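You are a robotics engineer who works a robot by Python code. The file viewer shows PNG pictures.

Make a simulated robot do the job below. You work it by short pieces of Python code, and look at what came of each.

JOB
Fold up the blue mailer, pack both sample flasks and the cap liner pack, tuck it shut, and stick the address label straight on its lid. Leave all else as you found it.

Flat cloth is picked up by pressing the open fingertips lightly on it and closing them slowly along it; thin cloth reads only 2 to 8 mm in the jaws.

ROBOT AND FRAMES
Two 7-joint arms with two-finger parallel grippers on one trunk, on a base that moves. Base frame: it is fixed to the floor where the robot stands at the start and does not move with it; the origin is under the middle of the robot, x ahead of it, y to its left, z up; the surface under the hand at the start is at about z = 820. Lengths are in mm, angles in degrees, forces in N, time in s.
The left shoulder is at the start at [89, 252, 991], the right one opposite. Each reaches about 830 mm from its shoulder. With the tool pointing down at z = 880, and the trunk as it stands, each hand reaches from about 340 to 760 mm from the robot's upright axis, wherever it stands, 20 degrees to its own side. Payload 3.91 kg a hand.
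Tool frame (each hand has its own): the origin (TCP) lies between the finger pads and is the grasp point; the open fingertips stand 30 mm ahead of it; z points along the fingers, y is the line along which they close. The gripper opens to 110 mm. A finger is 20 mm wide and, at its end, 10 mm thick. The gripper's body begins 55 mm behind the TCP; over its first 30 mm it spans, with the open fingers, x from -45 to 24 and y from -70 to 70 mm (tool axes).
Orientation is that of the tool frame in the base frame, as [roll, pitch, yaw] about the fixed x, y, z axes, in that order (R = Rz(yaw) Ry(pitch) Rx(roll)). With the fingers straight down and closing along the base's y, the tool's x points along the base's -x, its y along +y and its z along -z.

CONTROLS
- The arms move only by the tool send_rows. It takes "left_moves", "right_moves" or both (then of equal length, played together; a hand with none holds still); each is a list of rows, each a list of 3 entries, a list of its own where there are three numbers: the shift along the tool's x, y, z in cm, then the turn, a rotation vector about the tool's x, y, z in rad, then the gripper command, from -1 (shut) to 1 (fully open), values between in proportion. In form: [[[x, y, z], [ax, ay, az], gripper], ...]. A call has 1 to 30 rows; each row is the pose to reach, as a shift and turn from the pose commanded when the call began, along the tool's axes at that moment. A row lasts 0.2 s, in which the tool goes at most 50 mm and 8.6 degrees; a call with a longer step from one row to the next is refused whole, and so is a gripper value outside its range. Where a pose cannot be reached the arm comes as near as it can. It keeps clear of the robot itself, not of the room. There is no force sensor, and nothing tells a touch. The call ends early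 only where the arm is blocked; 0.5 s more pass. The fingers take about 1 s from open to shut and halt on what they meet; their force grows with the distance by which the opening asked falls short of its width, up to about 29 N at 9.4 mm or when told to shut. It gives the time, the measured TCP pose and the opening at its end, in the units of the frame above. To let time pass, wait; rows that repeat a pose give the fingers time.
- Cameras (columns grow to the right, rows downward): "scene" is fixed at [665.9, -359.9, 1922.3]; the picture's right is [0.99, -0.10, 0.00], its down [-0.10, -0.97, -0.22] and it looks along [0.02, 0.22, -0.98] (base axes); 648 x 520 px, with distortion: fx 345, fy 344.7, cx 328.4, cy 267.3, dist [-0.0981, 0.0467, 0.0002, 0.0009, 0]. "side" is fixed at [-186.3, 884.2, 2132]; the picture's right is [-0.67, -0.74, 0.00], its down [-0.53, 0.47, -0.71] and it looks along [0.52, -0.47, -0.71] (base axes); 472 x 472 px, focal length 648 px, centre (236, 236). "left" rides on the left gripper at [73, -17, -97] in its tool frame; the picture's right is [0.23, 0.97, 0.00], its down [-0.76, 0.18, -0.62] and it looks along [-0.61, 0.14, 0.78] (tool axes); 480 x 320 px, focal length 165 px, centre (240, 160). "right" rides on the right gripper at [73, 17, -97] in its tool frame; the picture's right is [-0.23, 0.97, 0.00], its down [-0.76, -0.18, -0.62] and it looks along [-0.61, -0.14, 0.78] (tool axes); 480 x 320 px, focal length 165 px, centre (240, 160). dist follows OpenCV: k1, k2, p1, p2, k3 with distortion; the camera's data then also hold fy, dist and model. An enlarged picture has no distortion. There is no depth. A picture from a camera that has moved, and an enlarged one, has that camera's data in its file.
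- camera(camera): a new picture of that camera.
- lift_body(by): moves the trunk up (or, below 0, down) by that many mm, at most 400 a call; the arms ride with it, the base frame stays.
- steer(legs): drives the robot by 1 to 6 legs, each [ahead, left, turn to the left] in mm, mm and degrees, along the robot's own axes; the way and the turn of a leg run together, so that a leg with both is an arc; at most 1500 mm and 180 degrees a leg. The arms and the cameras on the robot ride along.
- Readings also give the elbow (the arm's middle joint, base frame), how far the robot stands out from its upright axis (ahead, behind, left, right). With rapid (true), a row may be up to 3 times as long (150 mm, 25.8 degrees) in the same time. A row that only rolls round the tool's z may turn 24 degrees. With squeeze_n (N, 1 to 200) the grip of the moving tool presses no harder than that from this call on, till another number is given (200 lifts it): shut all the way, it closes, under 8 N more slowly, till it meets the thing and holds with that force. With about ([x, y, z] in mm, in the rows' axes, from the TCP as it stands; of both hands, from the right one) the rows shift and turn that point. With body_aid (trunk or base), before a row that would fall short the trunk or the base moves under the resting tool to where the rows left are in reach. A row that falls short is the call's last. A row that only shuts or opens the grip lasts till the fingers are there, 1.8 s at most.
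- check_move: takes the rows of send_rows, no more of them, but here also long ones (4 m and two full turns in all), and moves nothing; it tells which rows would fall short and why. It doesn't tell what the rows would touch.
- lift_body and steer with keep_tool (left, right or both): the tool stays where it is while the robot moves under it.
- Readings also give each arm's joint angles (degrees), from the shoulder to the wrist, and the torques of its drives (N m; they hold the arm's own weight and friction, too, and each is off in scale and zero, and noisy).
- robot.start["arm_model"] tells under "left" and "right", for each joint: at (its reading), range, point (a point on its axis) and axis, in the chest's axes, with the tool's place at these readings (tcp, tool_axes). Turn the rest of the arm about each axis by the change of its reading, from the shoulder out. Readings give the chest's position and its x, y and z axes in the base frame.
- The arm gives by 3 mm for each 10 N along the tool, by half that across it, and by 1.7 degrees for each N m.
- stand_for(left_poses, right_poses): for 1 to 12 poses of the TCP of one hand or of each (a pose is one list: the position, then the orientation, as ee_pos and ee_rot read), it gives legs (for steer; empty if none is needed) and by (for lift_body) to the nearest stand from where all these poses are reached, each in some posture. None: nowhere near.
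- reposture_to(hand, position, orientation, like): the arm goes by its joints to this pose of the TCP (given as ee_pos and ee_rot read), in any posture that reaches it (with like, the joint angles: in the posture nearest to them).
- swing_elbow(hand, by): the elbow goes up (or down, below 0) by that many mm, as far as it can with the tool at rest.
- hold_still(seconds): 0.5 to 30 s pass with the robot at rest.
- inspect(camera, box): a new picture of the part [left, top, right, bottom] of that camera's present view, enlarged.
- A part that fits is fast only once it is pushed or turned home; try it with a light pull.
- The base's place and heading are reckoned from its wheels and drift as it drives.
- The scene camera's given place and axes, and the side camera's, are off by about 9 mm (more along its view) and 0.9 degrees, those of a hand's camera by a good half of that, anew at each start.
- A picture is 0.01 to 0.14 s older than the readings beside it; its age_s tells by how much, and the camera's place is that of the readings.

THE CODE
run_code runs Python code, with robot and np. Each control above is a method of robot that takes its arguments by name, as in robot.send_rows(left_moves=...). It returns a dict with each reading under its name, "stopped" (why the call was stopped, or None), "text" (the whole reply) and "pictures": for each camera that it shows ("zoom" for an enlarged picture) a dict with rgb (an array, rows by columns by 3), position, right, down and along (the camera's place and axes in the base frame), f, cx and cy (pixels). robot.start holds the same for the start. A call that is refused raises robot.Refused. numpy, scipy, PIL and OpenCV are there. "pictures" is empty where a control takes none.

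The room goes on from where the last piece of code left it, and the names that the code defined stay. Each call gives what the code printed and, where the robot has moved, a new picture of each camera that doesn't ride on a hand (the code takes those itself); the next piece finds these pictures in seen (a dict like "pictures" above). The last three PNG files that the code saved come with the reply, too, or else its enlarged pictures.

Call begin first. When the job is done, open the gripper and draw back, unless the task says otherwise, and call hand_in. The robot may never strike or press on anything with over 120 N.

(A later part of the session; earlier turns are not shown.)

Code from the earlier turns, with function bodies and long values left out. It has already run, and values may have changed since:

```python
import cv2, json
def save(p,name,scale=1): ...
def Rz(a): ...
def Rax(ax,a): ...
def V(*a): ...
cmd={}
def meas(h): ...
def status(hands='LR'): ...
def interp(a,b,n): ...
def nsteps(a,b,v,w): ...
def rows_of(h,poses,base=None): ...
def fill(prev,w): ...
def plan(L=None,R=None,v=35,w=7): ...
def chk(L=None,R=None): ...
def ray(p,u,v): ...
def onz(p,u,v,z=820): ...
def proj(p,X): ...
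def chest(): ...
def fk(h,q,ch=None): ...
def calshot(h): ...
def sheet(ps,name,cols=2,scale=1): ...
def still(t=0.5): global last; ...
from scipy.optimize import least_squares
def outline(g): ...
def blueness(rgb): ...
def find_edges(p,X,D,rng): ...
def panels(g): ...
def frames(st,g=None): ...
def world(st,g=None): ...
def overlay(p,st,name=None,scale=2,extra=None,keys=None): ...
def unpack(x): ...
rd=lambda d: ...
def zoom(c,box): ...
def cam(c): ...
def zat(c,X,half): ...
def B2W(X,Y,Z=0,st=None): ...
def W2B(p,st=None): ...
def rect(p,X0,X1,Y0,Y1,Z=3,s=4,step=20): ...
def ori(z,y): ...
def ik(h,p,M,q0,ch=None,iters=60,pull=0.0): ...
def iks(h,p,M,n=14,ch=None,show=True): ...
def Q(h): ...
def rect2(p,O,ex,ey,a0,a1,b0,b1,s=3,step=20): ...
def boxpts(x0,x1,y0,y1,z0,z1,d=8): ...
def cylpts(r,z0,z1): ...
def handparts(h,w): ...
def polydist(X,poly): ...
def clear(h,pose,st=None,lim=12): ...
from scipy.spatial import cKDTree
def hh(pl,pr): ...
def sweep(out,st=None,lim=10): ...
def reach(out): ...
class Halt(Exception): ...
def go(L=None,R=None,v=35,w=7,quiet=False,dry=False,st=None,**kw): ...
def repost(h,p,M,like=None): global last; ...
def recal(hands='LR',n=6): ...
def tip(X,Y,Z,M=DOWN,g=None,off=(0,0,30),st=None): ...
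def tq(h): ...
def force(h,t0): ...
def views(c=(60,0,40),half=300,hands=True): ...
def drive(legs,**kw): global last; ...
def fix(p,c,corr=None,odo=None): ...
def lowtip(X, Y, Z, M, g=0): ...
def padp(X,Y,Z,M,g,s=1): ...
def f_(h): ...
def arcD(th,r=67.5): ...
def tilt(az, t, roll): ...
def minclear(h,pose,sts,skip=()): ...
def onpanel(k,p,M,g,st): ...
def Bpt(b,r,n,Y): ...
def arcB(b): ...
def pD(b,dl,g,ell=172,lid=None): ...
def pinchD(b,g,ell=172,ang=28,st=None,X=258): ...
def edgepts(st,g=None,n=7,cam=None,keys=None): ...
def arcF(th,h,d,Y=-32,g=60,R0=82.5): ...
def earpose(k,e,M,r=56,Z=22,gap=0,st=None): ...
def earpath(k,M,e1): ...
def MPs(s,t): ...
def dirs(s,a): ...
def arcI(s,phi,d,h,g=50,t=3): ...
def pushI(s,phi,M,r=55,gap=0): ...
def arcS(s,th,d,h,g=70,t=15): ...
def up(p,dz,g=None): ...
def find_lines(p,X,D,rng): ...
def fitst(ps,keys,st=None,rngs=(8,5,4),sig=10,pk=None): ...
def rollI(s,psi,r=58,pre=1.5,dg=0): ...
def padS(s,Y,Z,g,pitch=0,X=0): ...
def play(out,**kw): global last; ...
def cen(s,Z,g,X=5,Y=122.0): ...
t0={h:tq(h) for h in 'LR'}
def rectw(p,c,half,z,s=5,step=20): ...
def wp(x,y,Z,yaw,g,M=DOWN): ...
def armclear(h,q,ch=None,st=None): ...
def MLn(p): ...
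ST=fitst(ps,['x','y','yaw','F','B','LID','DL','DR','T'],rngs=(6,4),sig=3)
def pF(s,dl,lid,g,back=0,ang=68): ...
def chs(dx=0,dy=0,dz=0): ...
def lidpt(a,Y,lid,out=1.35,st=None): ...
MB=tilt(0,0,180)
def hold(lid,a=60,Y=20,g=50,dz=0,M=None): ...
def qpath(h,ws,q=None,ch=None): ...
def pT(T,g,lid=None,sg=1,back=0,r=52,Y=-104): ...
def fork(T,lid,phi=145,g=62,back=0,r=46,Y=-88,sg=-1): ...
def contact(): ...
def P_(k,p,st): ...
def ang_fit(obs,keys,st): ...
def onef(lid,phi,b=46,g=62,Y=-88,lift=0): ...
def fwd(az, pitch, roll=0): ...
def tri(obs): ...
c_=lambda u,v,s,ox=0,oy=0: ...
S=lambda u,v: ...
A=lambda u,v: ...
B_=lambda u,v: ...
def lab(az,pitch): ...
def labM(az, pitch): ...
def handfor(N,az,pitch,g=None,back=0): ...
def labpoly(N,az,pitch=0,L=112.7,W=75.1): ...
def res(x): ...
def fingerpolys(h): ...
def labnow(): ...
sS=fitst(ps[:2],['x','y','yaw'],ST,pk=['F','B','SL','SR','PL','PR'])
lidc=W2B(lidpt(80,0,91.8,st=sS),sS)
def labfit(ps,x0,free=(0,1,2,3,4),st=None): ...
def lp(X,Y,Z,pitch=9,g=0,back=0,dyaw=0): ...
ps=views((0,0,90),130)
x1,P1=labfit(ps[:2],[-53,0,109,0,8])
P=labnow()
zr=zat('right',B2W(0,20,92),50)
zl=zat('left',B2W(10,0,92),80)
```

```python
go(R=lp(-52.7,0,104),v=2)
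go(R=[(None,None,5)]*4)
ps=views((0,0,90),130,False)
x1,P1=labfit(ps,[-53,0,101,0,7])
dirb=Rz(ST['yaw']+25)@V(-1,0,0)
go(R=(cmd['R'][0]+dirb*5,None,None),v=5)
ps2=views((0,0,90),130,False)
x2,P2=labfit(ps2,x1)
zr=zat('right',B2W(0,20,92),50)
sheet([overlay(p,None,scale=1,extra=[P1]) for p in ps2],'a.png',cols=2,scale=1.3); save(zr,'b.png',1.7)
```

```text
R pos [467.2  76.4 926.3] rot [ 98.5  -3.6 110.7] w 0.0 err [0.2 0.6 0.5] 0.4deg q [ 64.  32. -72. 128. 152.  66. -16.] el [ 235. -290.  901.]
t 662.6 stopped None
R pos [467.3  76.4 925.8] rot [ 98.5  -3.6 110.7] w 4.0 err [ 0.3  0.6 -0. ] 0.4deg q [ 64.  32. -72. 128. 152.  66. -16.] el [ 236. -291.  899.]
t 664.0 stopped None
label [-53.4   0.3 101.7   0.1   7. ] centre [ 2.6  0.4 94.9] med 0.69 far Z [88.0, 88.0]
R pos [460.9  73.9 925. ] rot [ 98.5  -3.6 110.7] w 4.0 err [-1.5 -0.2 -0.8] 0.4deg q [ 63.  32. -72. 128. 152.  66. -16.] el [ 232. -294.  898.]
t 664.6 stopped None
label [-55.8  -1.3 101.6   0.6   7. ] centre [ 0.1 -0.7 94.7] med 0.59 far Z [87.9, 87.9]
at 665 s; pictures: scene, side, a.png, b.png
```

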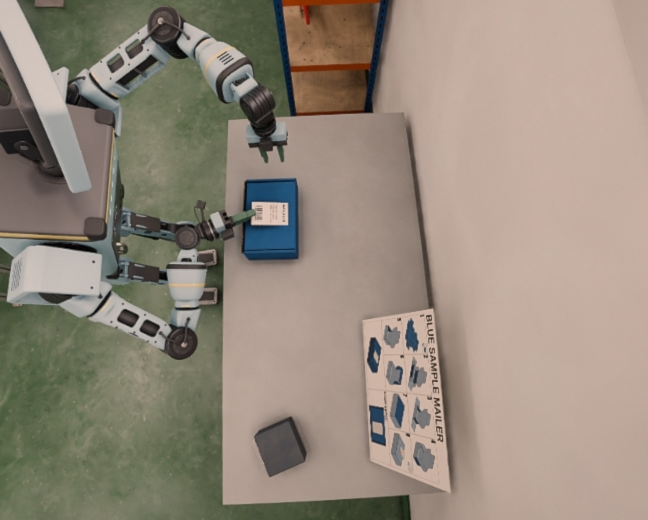

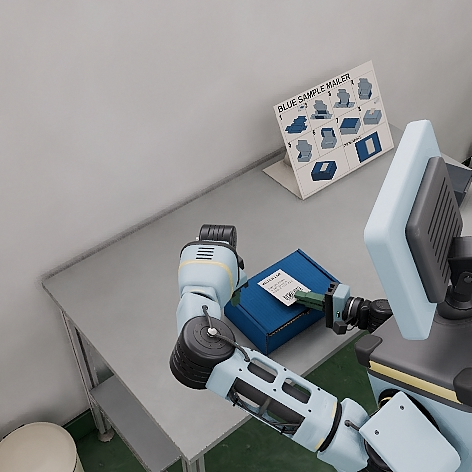

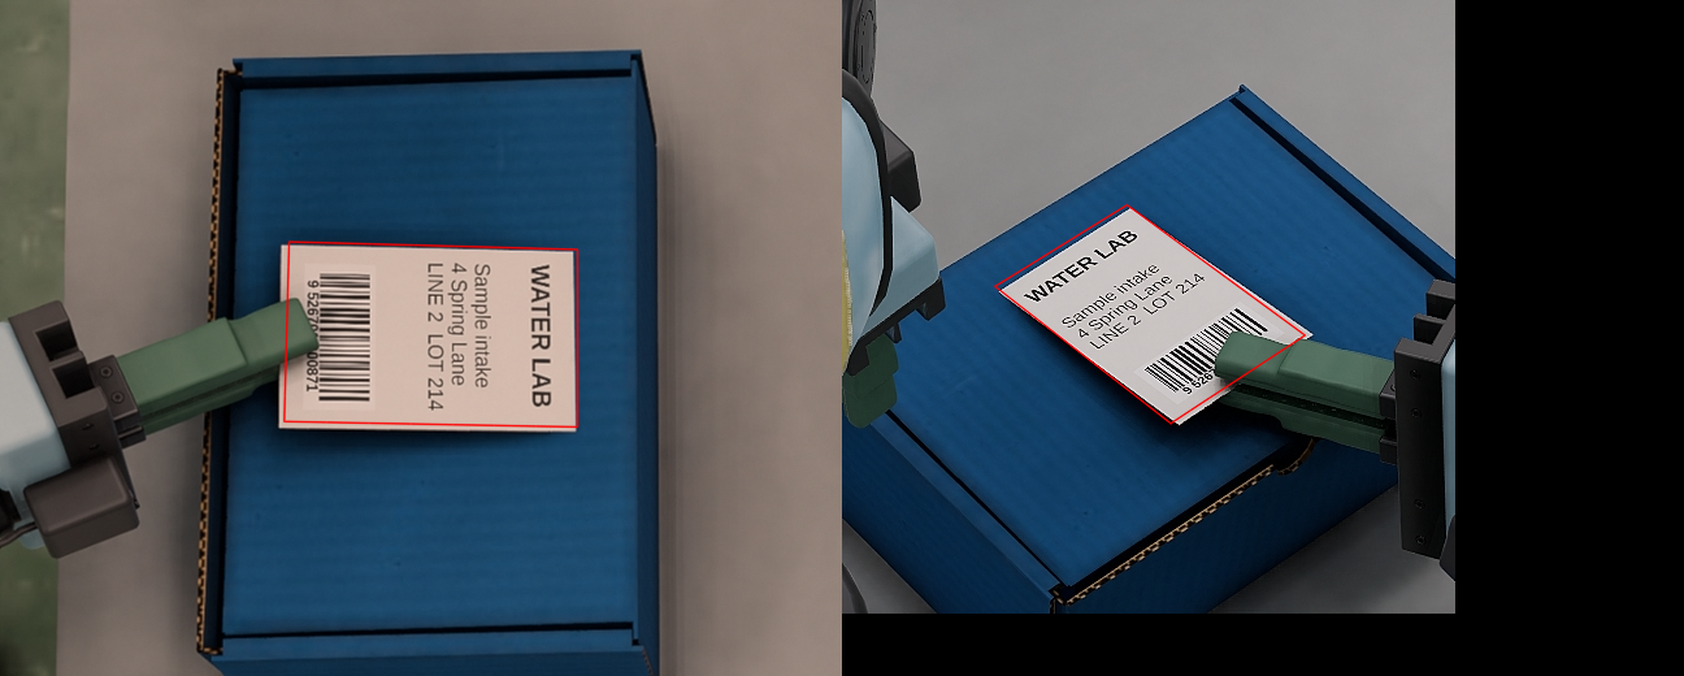

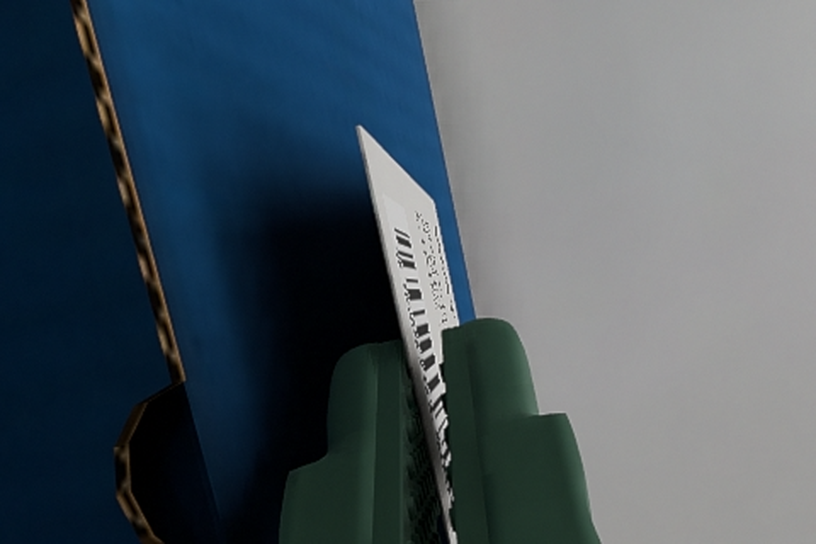

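```python
def hhd(pl,pr):
    A=handparts('L',pl[2]); B=handparts('R',pr[2]); o={}
    for a in A:
        for b in B:
            d=cKDTree(A[a]@pl[1].T+pl[0]).query(B[b]@pr[1].T+pr[0])[0].min()
            if d<35: o[a,b]=round(float(d),1)
    return o
MS=tilt(180,6,0)
print(MS)
def fence(X,Z=86,Y=-3,g=60): return tip(X,Y,Z,MS,g,off=(10,0,30))   # X: back face of the fingers at the tip
for X in (-61,-55): print(X,hhd(fence(X),cmd['R']))
wsL=[tip(0,90,150,tilt(0,0,-135),60),fence(-45,135),fence(-62,125),fence(-62,86)]
qpath('L',wsL)
go(L=wsL,dry=True)
```

```text
[[ 1.  -0.  -0.1]
 [-0.  -1.   0. ]
 [-0.1  0.  -1. ]]
-61 {('f+', 'f+'): 5.0, ('f+', 'f-'): 5.3, ('f+', 'body'): 25.9, ('f-', 'f+'): 21.1, ('f-', 'f-'): 20.8, ('body', 'body'): 7.3}
-55 {('f+', 'f+'): 7.3, ('f+', 'f-'): 7.8, ('f+', 'body'): 31.7, ('f-', 'f+'): 18.6, ('f-', 'f-'): 18.3, ('body', 'body'): 12.1}
L 3 [124.  22. -92.  81.  99. -88. -61.] e 0.000 [ 363.  460. 1175.] [(321, 'SL', 296), (227, 'PL', 300)]
L 7 [124.  15. -92.  80.  98. -92. -81.] e 0.000 [ 372.  422. 1176.] [(296, 'SL', 296), (223, 'PL', 301)]
L 11 [ 124.    9.  -91.   79.  100.  -92. -101.] e 0.000 [ 377.  386. 1171.] [(271, 'SL', 292), (214, 'PL', 296)]
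L 15 [ 121.    7.  -93.   83.  100.  -90. -108.] e 0.000 [ 379.  372. 1154.] [(249, 'SL', 277), (185, 'LID', 270)]
L 16 [ 119.    7.  -94.   83.   98.  -89. -108.] e 0.000 [ 380.  372. 1142.] [(240, 'SL', 266), (166, 'LID', 251)]
n 17 clear: {'hh': (3, 14), 'L-f+-F': (5, 16), 'L-f+-LID': (1, 16), 'L-f+-T': (5, 16), 'L-f--F': (5, 16), 'L-f--LID': (1, 16), 'L-f--T': (5, 16)}
at 665 s; pictures: scene, side
```

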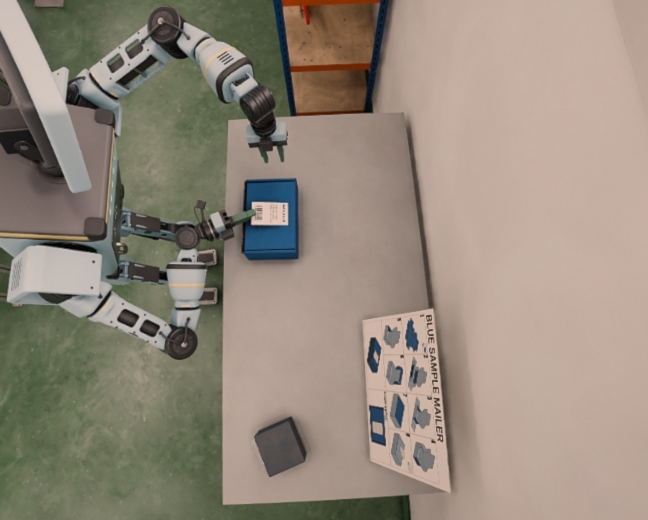

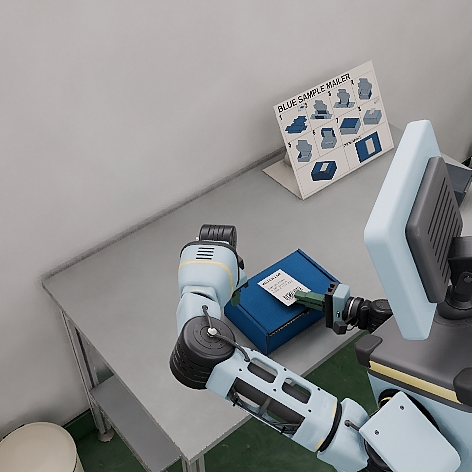

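```python
MS=tilt(180,16,0)
ax_=V(np.tan(np.radians(16)),0,1)
for X,Z in ((-64+ax_[0]*40,126),(-64+ax_[0]*22,108),(-64,86),(-58,86)): print(round(X),Z,hhd(fence(X,Z),cmd['R']))
wsL=[tip(10,90,150,tilt(180,8,45),60),fence(-30,150),fence(-64+ax_[0]*40,126),fence(-64+ax_[0]*24,110)]
print(wsL[0][1])
qpath('L',wsL)
ok=go(L=wsL,dry=True)
```

```text
-53 126 {('f+', 'f+'): 10.0, ('f+', 'f-'): 28.0, ('f+', 'body'): 33.6, ('f-', 'f+'): 22.2, ('f-', 'f-'): 31.7}
-58 108 {('f+', 'f+'): 5.4, ('f+', 'f-'): 10.2, ('f+', 'body'): 31.5, ('f-', 'f+'): 20.3, ('f-', 'f-'): 21.6}
-64 86 {('f+', 'f+'): 5.2, ('f+', 'f-'): 4.6, ('f+', 'body'): 28.9, ('f-', 'f+'): 20.3, ('f-', 'f-'): 21.0, ('body', 'body'): 20.4}
-58 86 {('f+', 'f+'): 7.6, ('f+', 'f-'): 7.3, ('f+', 'body'): 34.4, ('f-', 'f+'): 18.0, ('f-', 'f-'): 18.6, ('body', 'body'): 25.5}
[[ 0.7  0.6 -0.1]
 [ 0.7 -0.8  0. ]
 [-0.1 -0.1 -1. ]]
L 3 [124.  19. -91.  73. 102. -91. -66.] e 0.000 [ 367.  446. 1172.] [(309, 'SL', 294), (227, 'PL', 297)]
L 7 [124.  10. -92.  66. 104. -97. -89.] e 0.000 [ 376.  392. 1174.] [(276, 'SL', 294), (221, 'PL', 299)]
L 11 [ 123.    3.  -91.   63.  108.  -99. -111.] e 0.000 [ 378.  353. 1170.] [(254, 'SL', 291), (216, 'PL', 295)]
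L 15 [ 120.    3.  -92.   70.  107.  -96. -116.] e 0.000 [ 379.  350. 1148.] [(233, 'SL', 271), (183, 'PL', 269)]
n 16 clear: {'hh': (6, 15)}
at 665 s; pictures: scene, side
```

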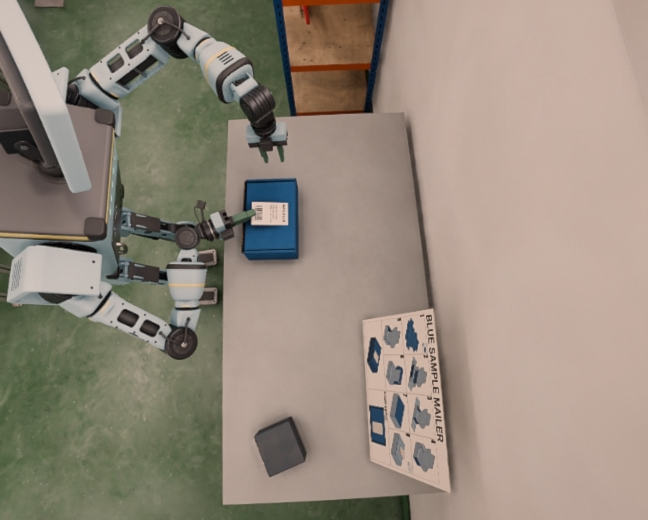

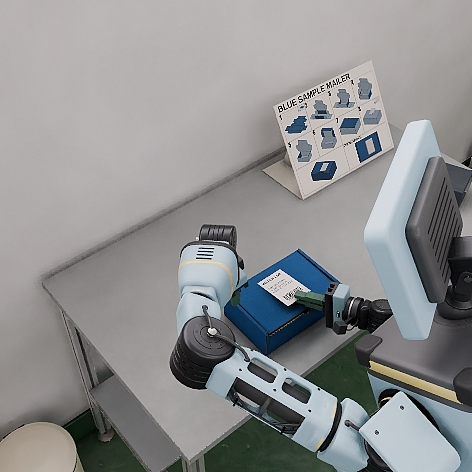

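```python
go(L=wsL[:2])
recal('L',4)
go(L=wsL[2:],v=8)
zl=zat('left',B2W(-55,0,100),55); zr=zat('right',B2W(-55,0,105),50)
def lfp():
    p,M=meas('L'); g=cmd['L'][2]/2
    return [np.array([p+M@V(x,sy*(g+t),30) for x,t in ((-10,0),(10,0),(10,10),(-10,10))]) for sy in (1,-1)]
Lb=labpoly(B2W(*x2[:3]),ST['yaw']+x2[3],x2[4])
ps=views((-30,0,100),100,False)
sheet([overlay(p,None,scale=1.7,extra=[Lb]+lfp()) for p in (zl,zr)],'a.png',cols=2)
sheet(ps,'b.png',cols=2,scale=1.3)
```

```text
L pos [499.   80.2 998.2] rot [180.   15.8  -4. ] w 59.5 err [-1.3  0.1 -3.4] 0.2deg q [ 128.   -1.  -99.   61.  117.  -96. -123.] el [ 373.  327. 1188.]
t 667.9 stopped None
recal L [-1.7 -1.1 -1.3] [-0.  -0.2  0. ] [0.6 0.3 0.9]
L pos [473.9  83.3 961. ] rot [-180.    16.3   -4.2] w 59.5 err [ 0.6  1.2 -0.6] 0.3deg q [ 125.    2. -101.   70.  116.  -91. -118.] el [ 379.  349. 1176.]
t 671.9 stopped None
at 672 s; pictures: scene, side, a.png, b.png
```

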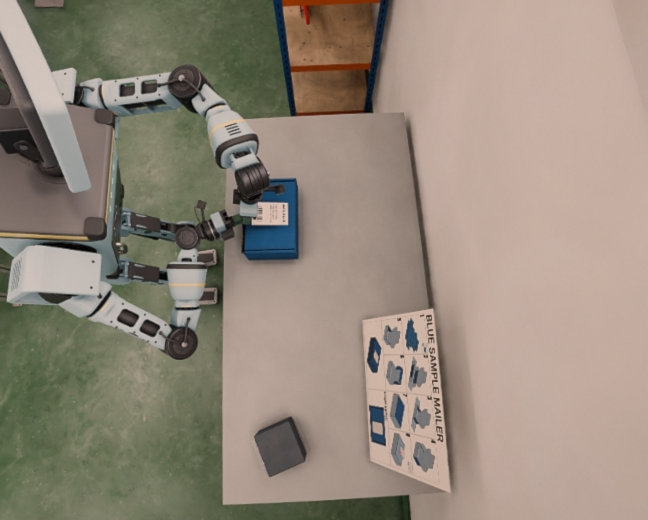

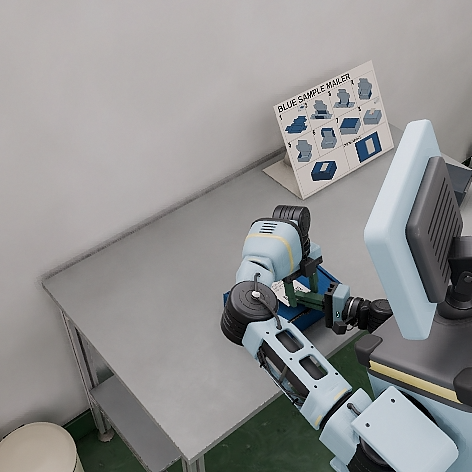

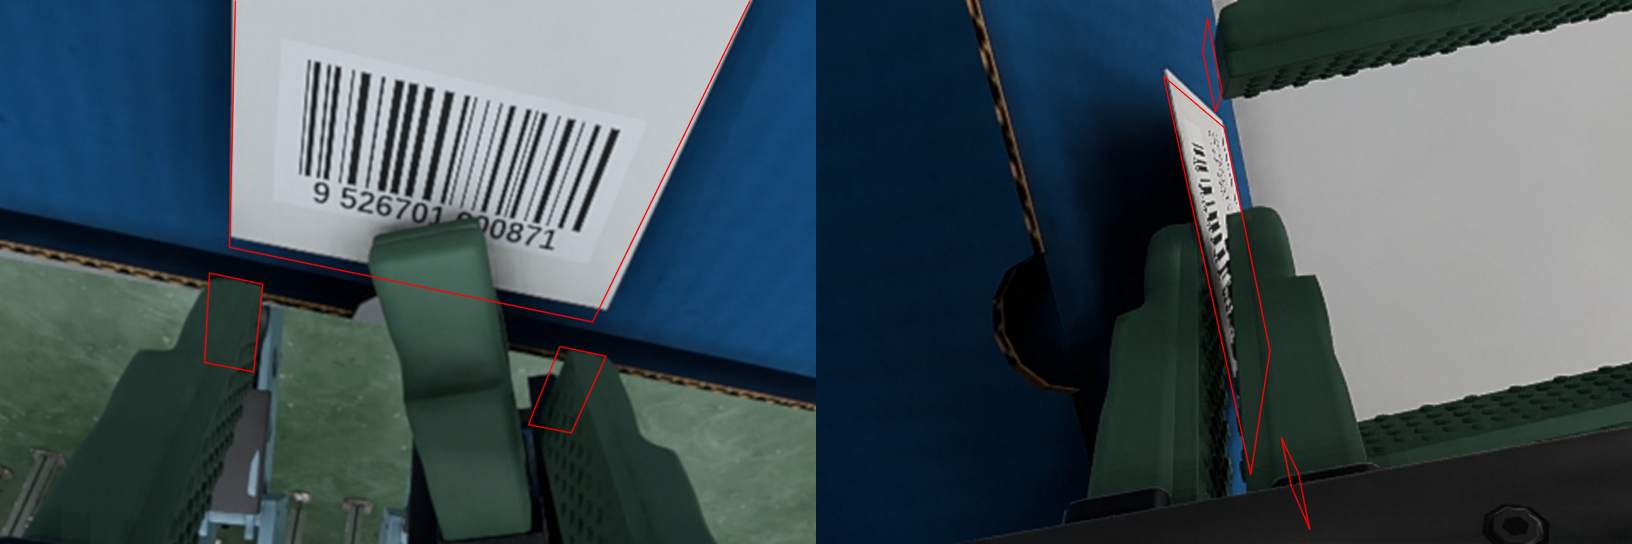

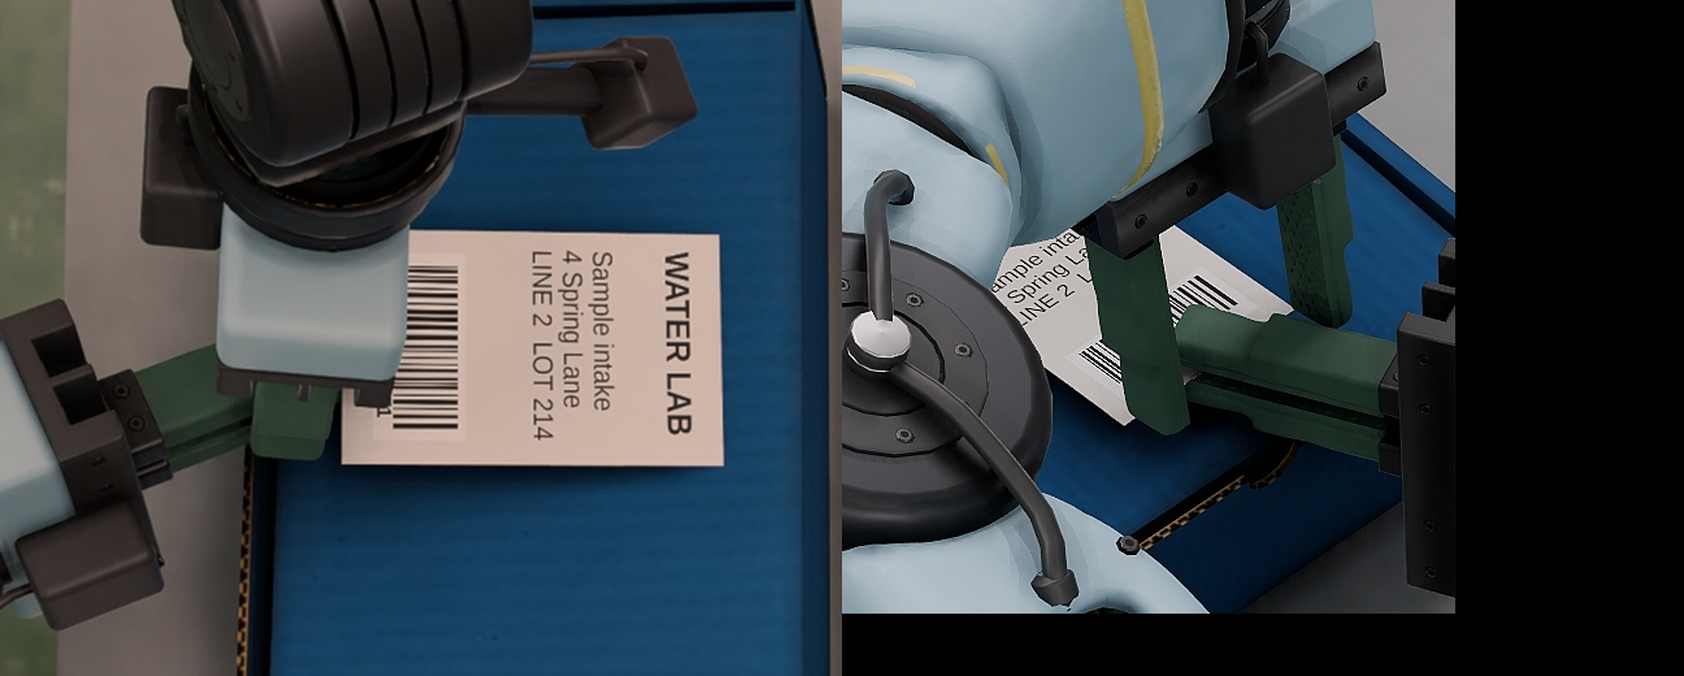

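```python
t0['L']=tq('L')
go(L=fence(-62.5,86.5,-4),v=5); print(f_('L'))
go(L=fence(-56,86.5,-4),v=2); print(f_('L'))
zl=zat('left',B2W(-45,0,100),65); zr=zat('right',B2W(-55,0,100),50)
ps=views((-30,0,100),100,False)
sheet([zl,zr],'a.png',cols=2,scale=1.7)
sheet([overlay(p,None,scale=1,extra=[P2]) for p in ps],'b.png',cols=2,scale=1.3)
```

```text
L pos [467.9  82.3 938.3] rot [-180.    16.3   -4.2] w 59.5 err [0.1 0.8 0.2] 0.3deg q [ 123.    2. -102.   72.  114.  -89. -118.] el [ 379.  352. 1164.]
t 673.2 stopped None
[ 0.3  0.1 -0.9]
L pos [474.3  80.  936.7] rot [-180.    16.3   -4.2] w 59.5 err [-0.  -1.  -1.4] 0.3deg q [ 122.    2. -101.   70.  114.  -89. -119.] el [ 381.  346. 1162.]
t 674.3 stopped None
[0.9 0.9 0.2]
at 674 s; pictures: scene, side, a.png, b.png
```

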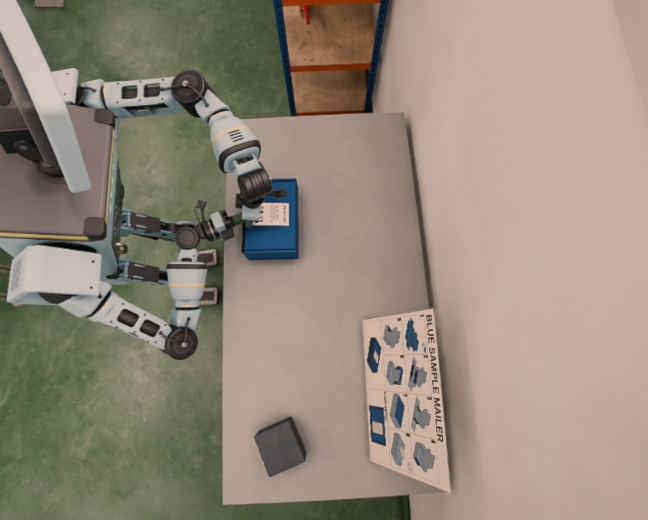

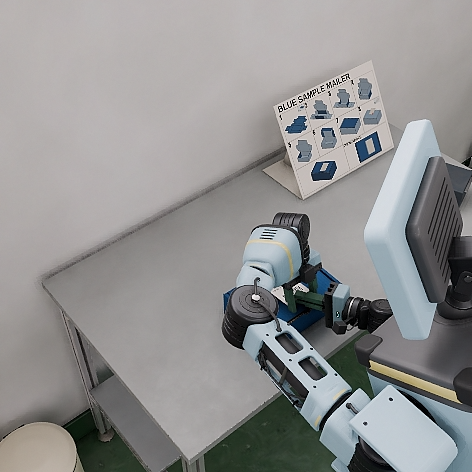

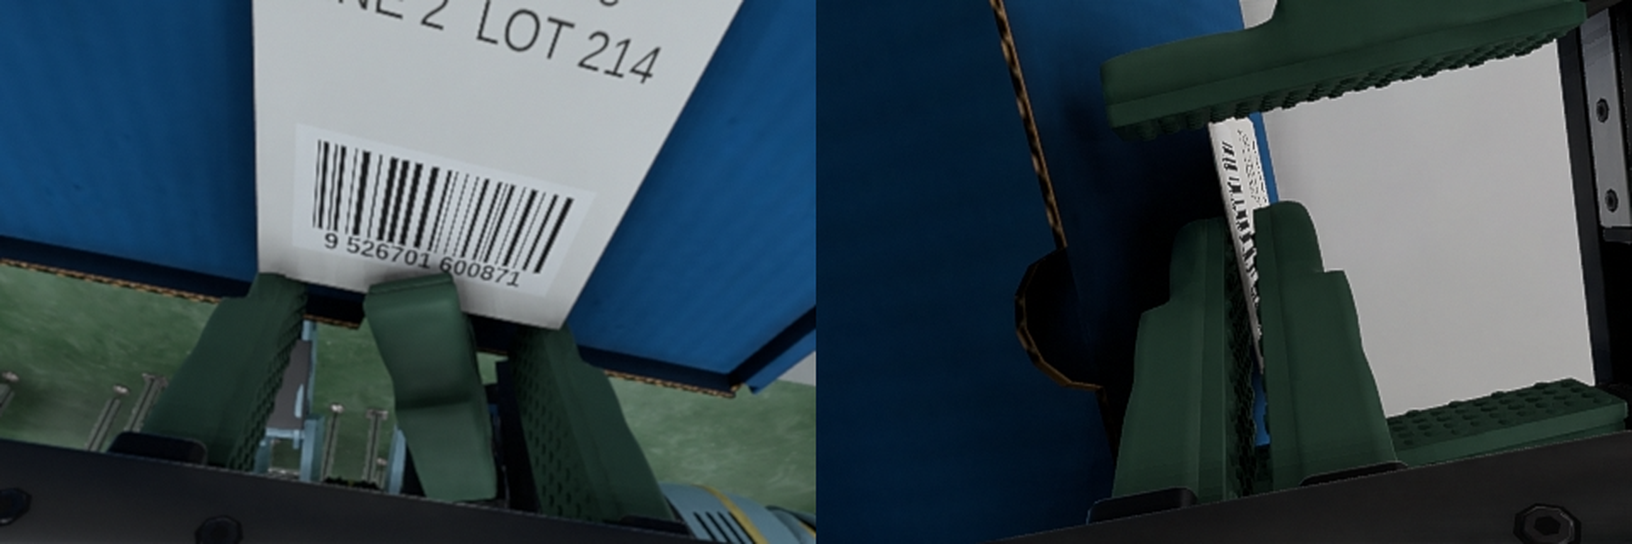

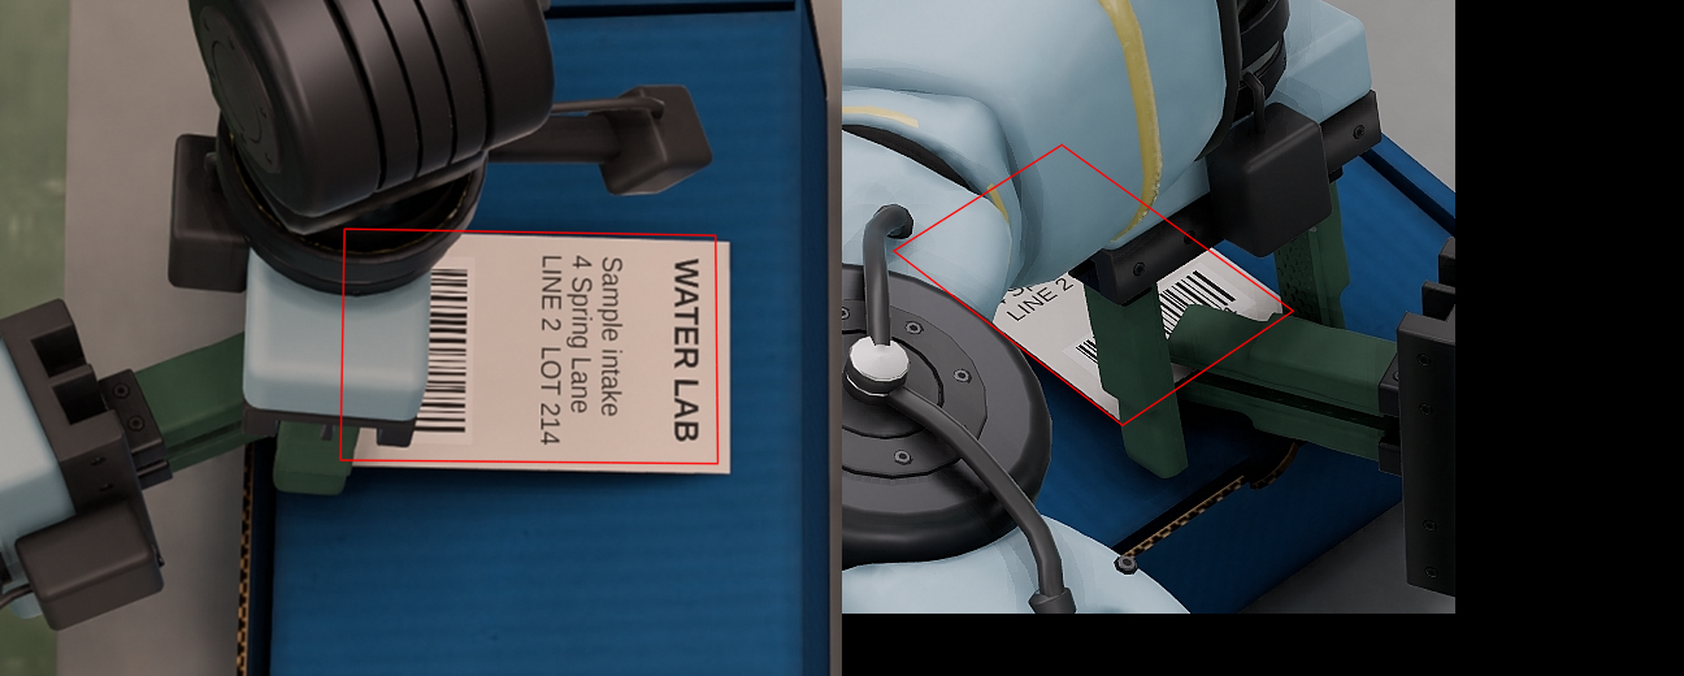

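```python
dirx=Rz(ST['yaw'])@V(-1,0.05,0)
go(R=(cmd['R'][0]+dirx*24,None,None),v=2.5)
zl=zat('left',B2W(-30,0,90),80); zr=zat('right',B2W(-55,0,95),50)
ps=views((-10,0,90),110,False)
sheet([zl,zr],'a.png',cols=2,scale=1.7)
tgt=labpoly(B2W(-53.8,0,84,sS),sS['yaw'],-1.1)
sheet([overlay(p,None,scale=1,extra=[tgt]) for p in ps],'b.png',cols=2,scale=1.3)
```

```text
R pos [438.5  77.6 925.1] rot [ 98.5  -3.6 110.7] w 4.0 err [-0.   0.6 -0.7] 0.4deg q [ 61.  32. -74. 132. 149.  69. -17.] el [ 226. -291.  890.]
t 676.7 stopped None
at 677 s; pictures: scene, side, a.png, b.png
```

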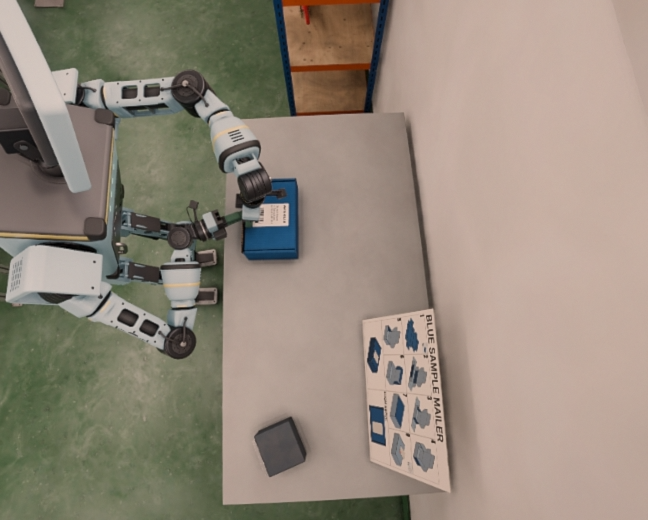

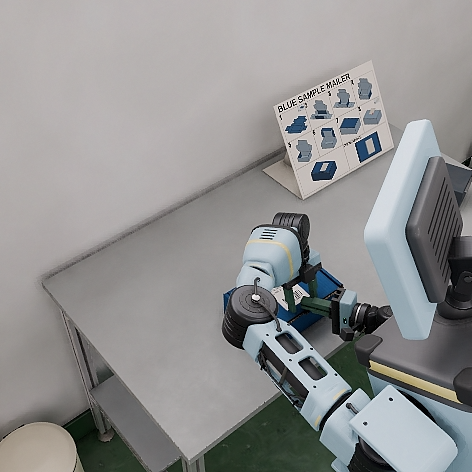

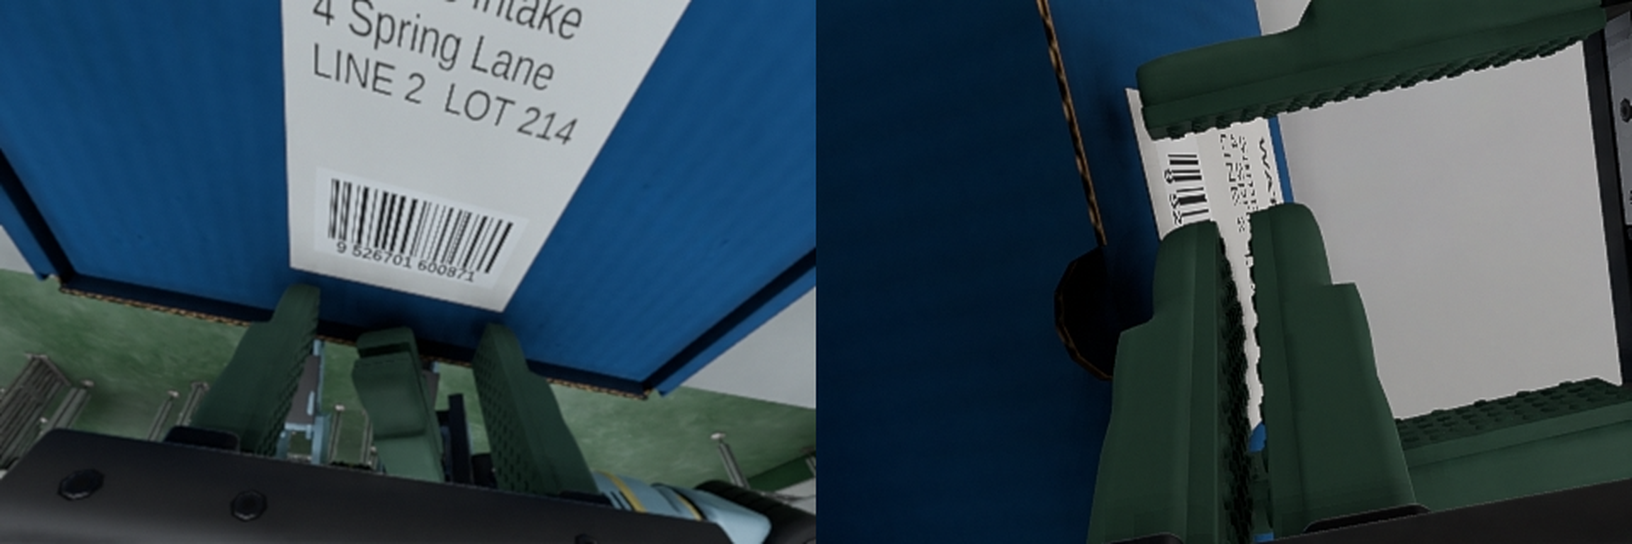

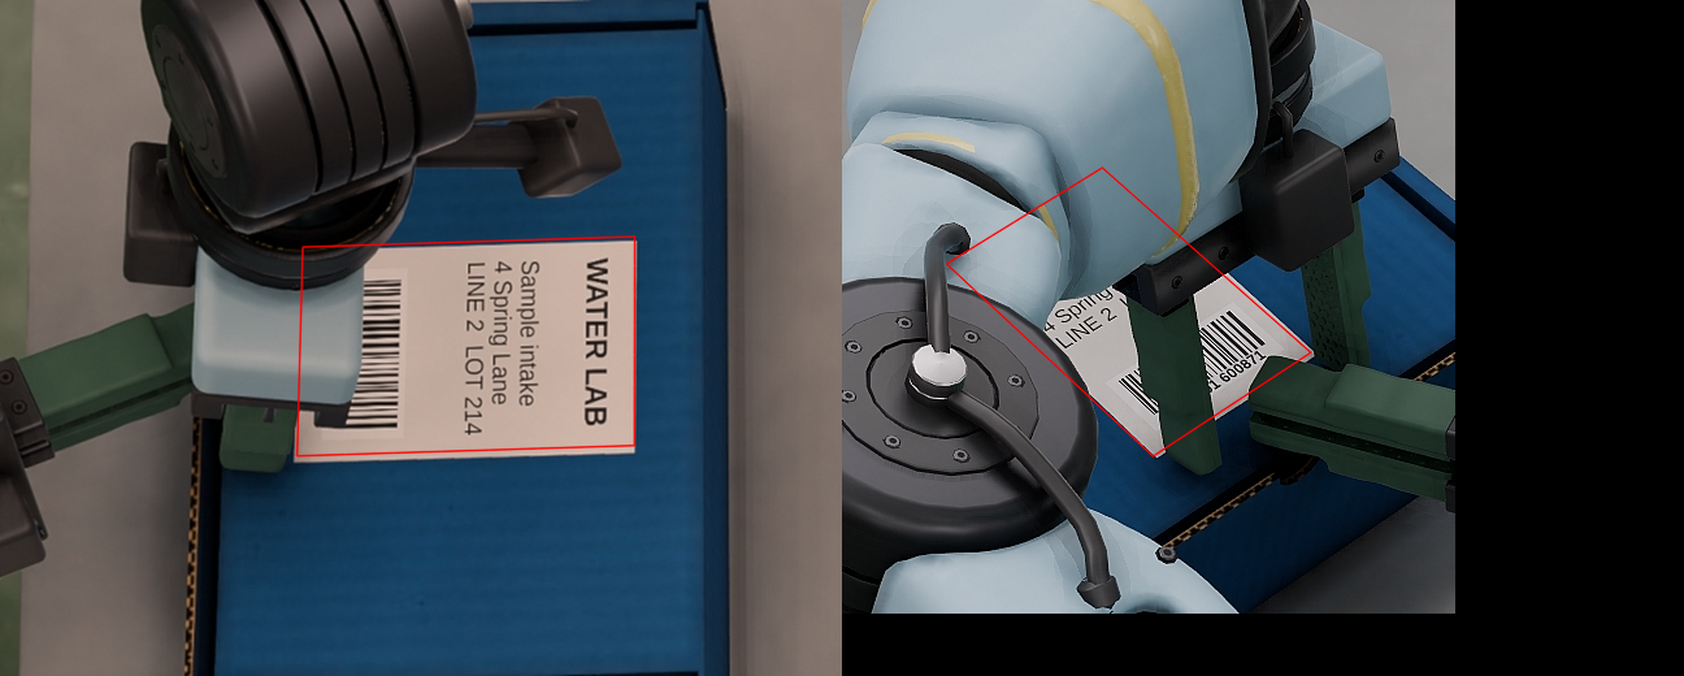

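```python
go(R=(cmd['R'][0]+dirx*22+V(0,0,8),None,None),v=8,quiet=True)
go(L=fence(-54,115,-4),v=8,quiet=True)
wsR=[handfor(B2W(-90,-60,135),ST['yaw']+15,9,30),handfor(B2W(-60,-230,170),ST['yaw']+25,9,60)]
go(R=wsR,dry=True)
go(R=wsR)
def pressat(X,Y,g,F=14,hold_s=1.5,M=MB):
    go(L=tip(X,Y,92,M,g),v=10,quiet=True); t0['L']=tq('L')
    Z=86
    while Z>74:
        go(L=tip(X,Y,Z,M,g),v=3,quiet=True); f=f_('L')
        if f[2]>F-1.5: break
        Z-=float(np.clip((F-f[2])/3.2,1,3))
    still(hold_s); print((X,Y),'Z',round(Z,1),f_('L'),(W2B(meas('L')[0])-V(0,0,30)).round(1))
    go(L=tip(X,Y,94,M,g),v=4,quiet=True)
go(L=tip(2,-3,110,MB,16))
pressat(2,-3,16)
go(L=tip(2,-3,125,MB,16),quiet=True)
zl=cam('left'); ps=views((0,0,90),130,False)
sheet(ps,'b.png',cols=2,scale=1.3); save(zl,'a.png',2)
```

```text
n 9 clear: {'hh': (4, 1)}
R pos [ 447.8 -156.3  990.8] rot [ 98.7  -4.  135.7] w 60.0 err [-0.4  1.1 -1. ] 0.6deg q [ 16.  71.  -1. 129. 106. -14.  54.] el [  57. -456. 1022.]
t 682.1 stopped None
L pos [533.4  78.4 958.2] rot [-179.9    0.3   -4.1] w 39.8 err [-0.2  0.6 -1.8] 0.3deg q [ 128.    1. -103.   68.  105.  -82. -120.] el [ 377.  341. 1183.]
t 683.2 stopped None
(2, -3) Z 78.0 [-3.2  1.2 12. ] [ 1.3 -2.5 83.4]
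at 690 s; pictures: scene, side, b.png, a.png
```

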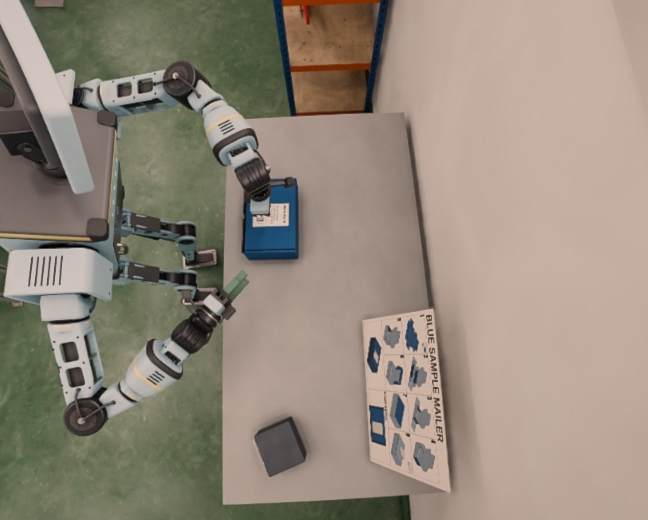

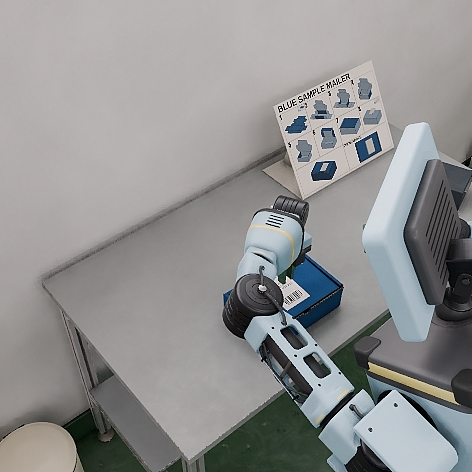

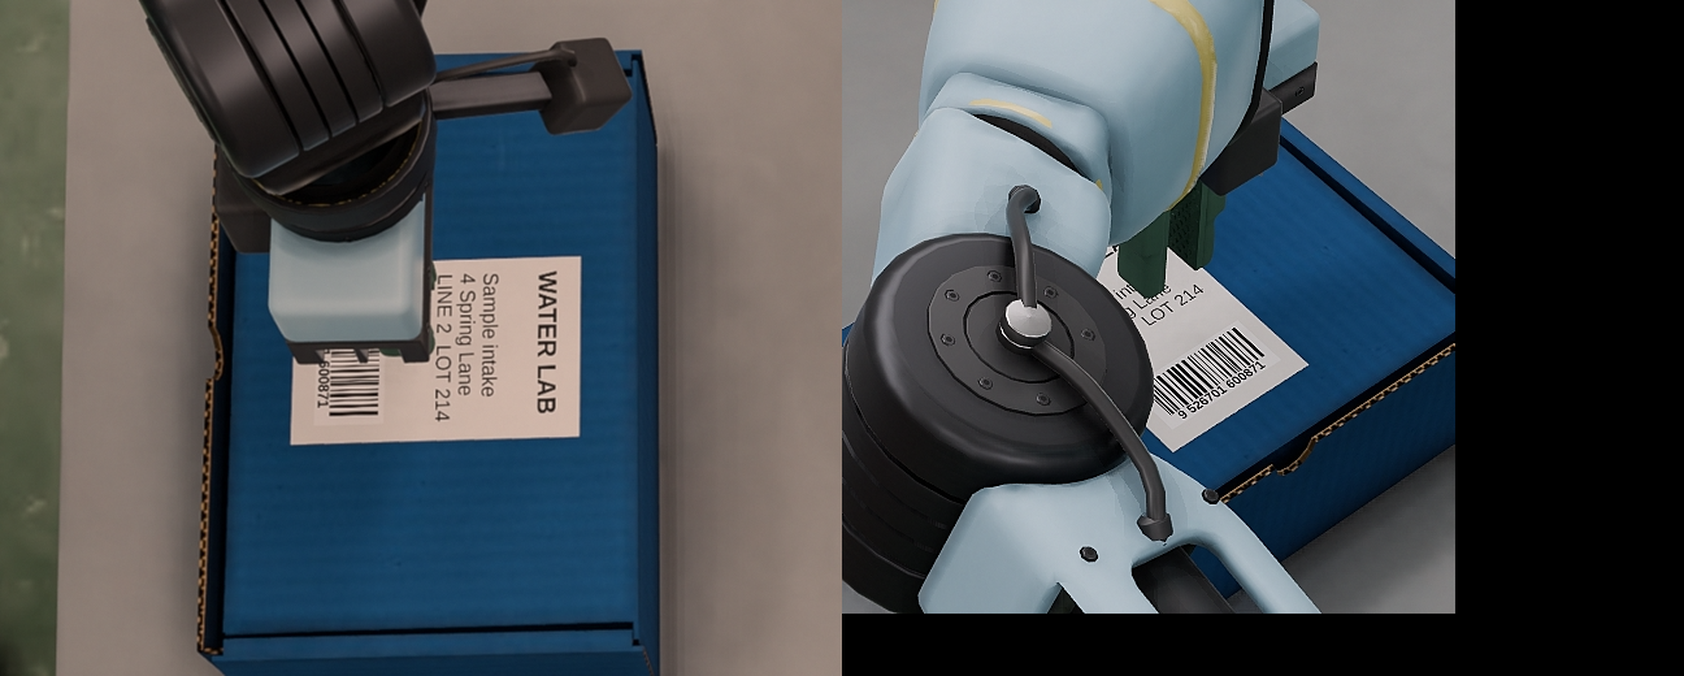

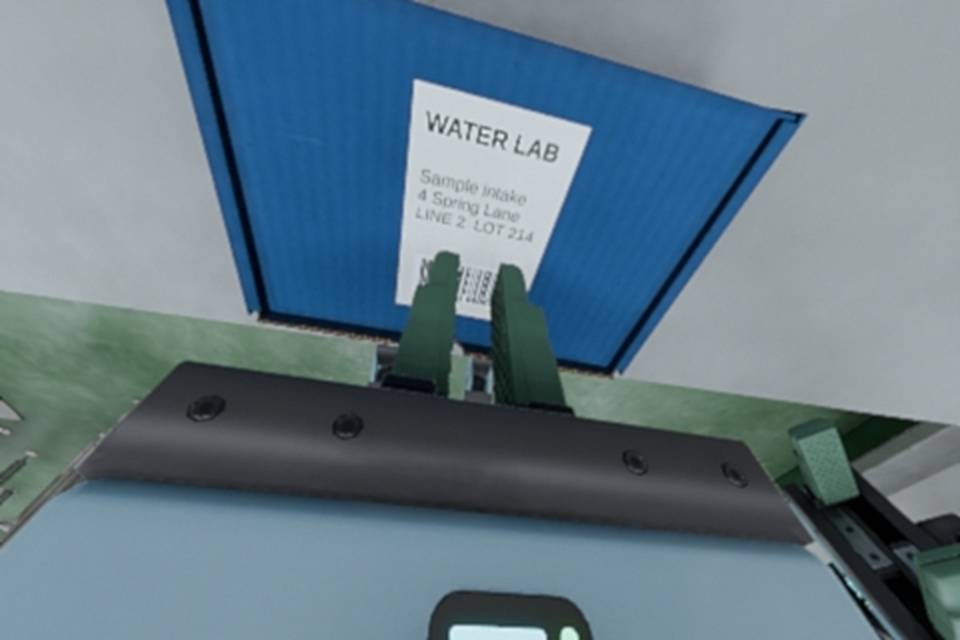

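```python
go(L=[(None,None,40)]*3,quiet=True)
pressat(42,-3,40,F=17)
pressat(-38,-3,40,F=16)
pressat(2,-3,40,F=18)
def look():
    go(L=tip(2,-3,150,MB,40),quiet=True)
    return zat('scene',B2W(0,0,84),130),zat('left',B2W(20,0,84),90)
b0=look()
# twist test at about 4 N
go(L=tip(2,-3,92,MB,40),v=10,quiet=True); t0['L']=tq('L')
for Z in (85,83.5,82.5,81.5):
    go(L=tip(2,-3,Z,MB,40),v=2,quiet=True); f=f_('L'); print(Z,f)
    if f[2]>3.5: break
go(L=tip(2,-3,Z,Rz(4)@MB,40),w=1,quiet=True); print(f_('L'))
go(L=tip(2,-3,94,Rz(4)@MB,40),v=4,quiet=True)
b1=look()
sheet([b0[0],b1[0]],'a.png',cols=2,scale=1.3); sheet([b0[1],b1[1]],'b.png',cols=2,scale=1.7)
```

```text
(42, -3) Z 77.1 [-1.   1.8 17.7] [42.2 -2.8 84.9]
(-38, -3) Z 75.5 [-0.9  0.8 14.9] [-38.   -2.3  83.5]
(2, -3) Z 76.4 [ 0.9  1.3 16.7] [ 1.5 -3.8 83.5]
85 [0.  0.5 0. ]
83.5 [-0.2  1.1  2.5]
82.5 [-0.4  2.7  4.6]
[ 0.2 -0.2  3.2]
at 721 s; pictures: scene, side, a.png, b.png
```

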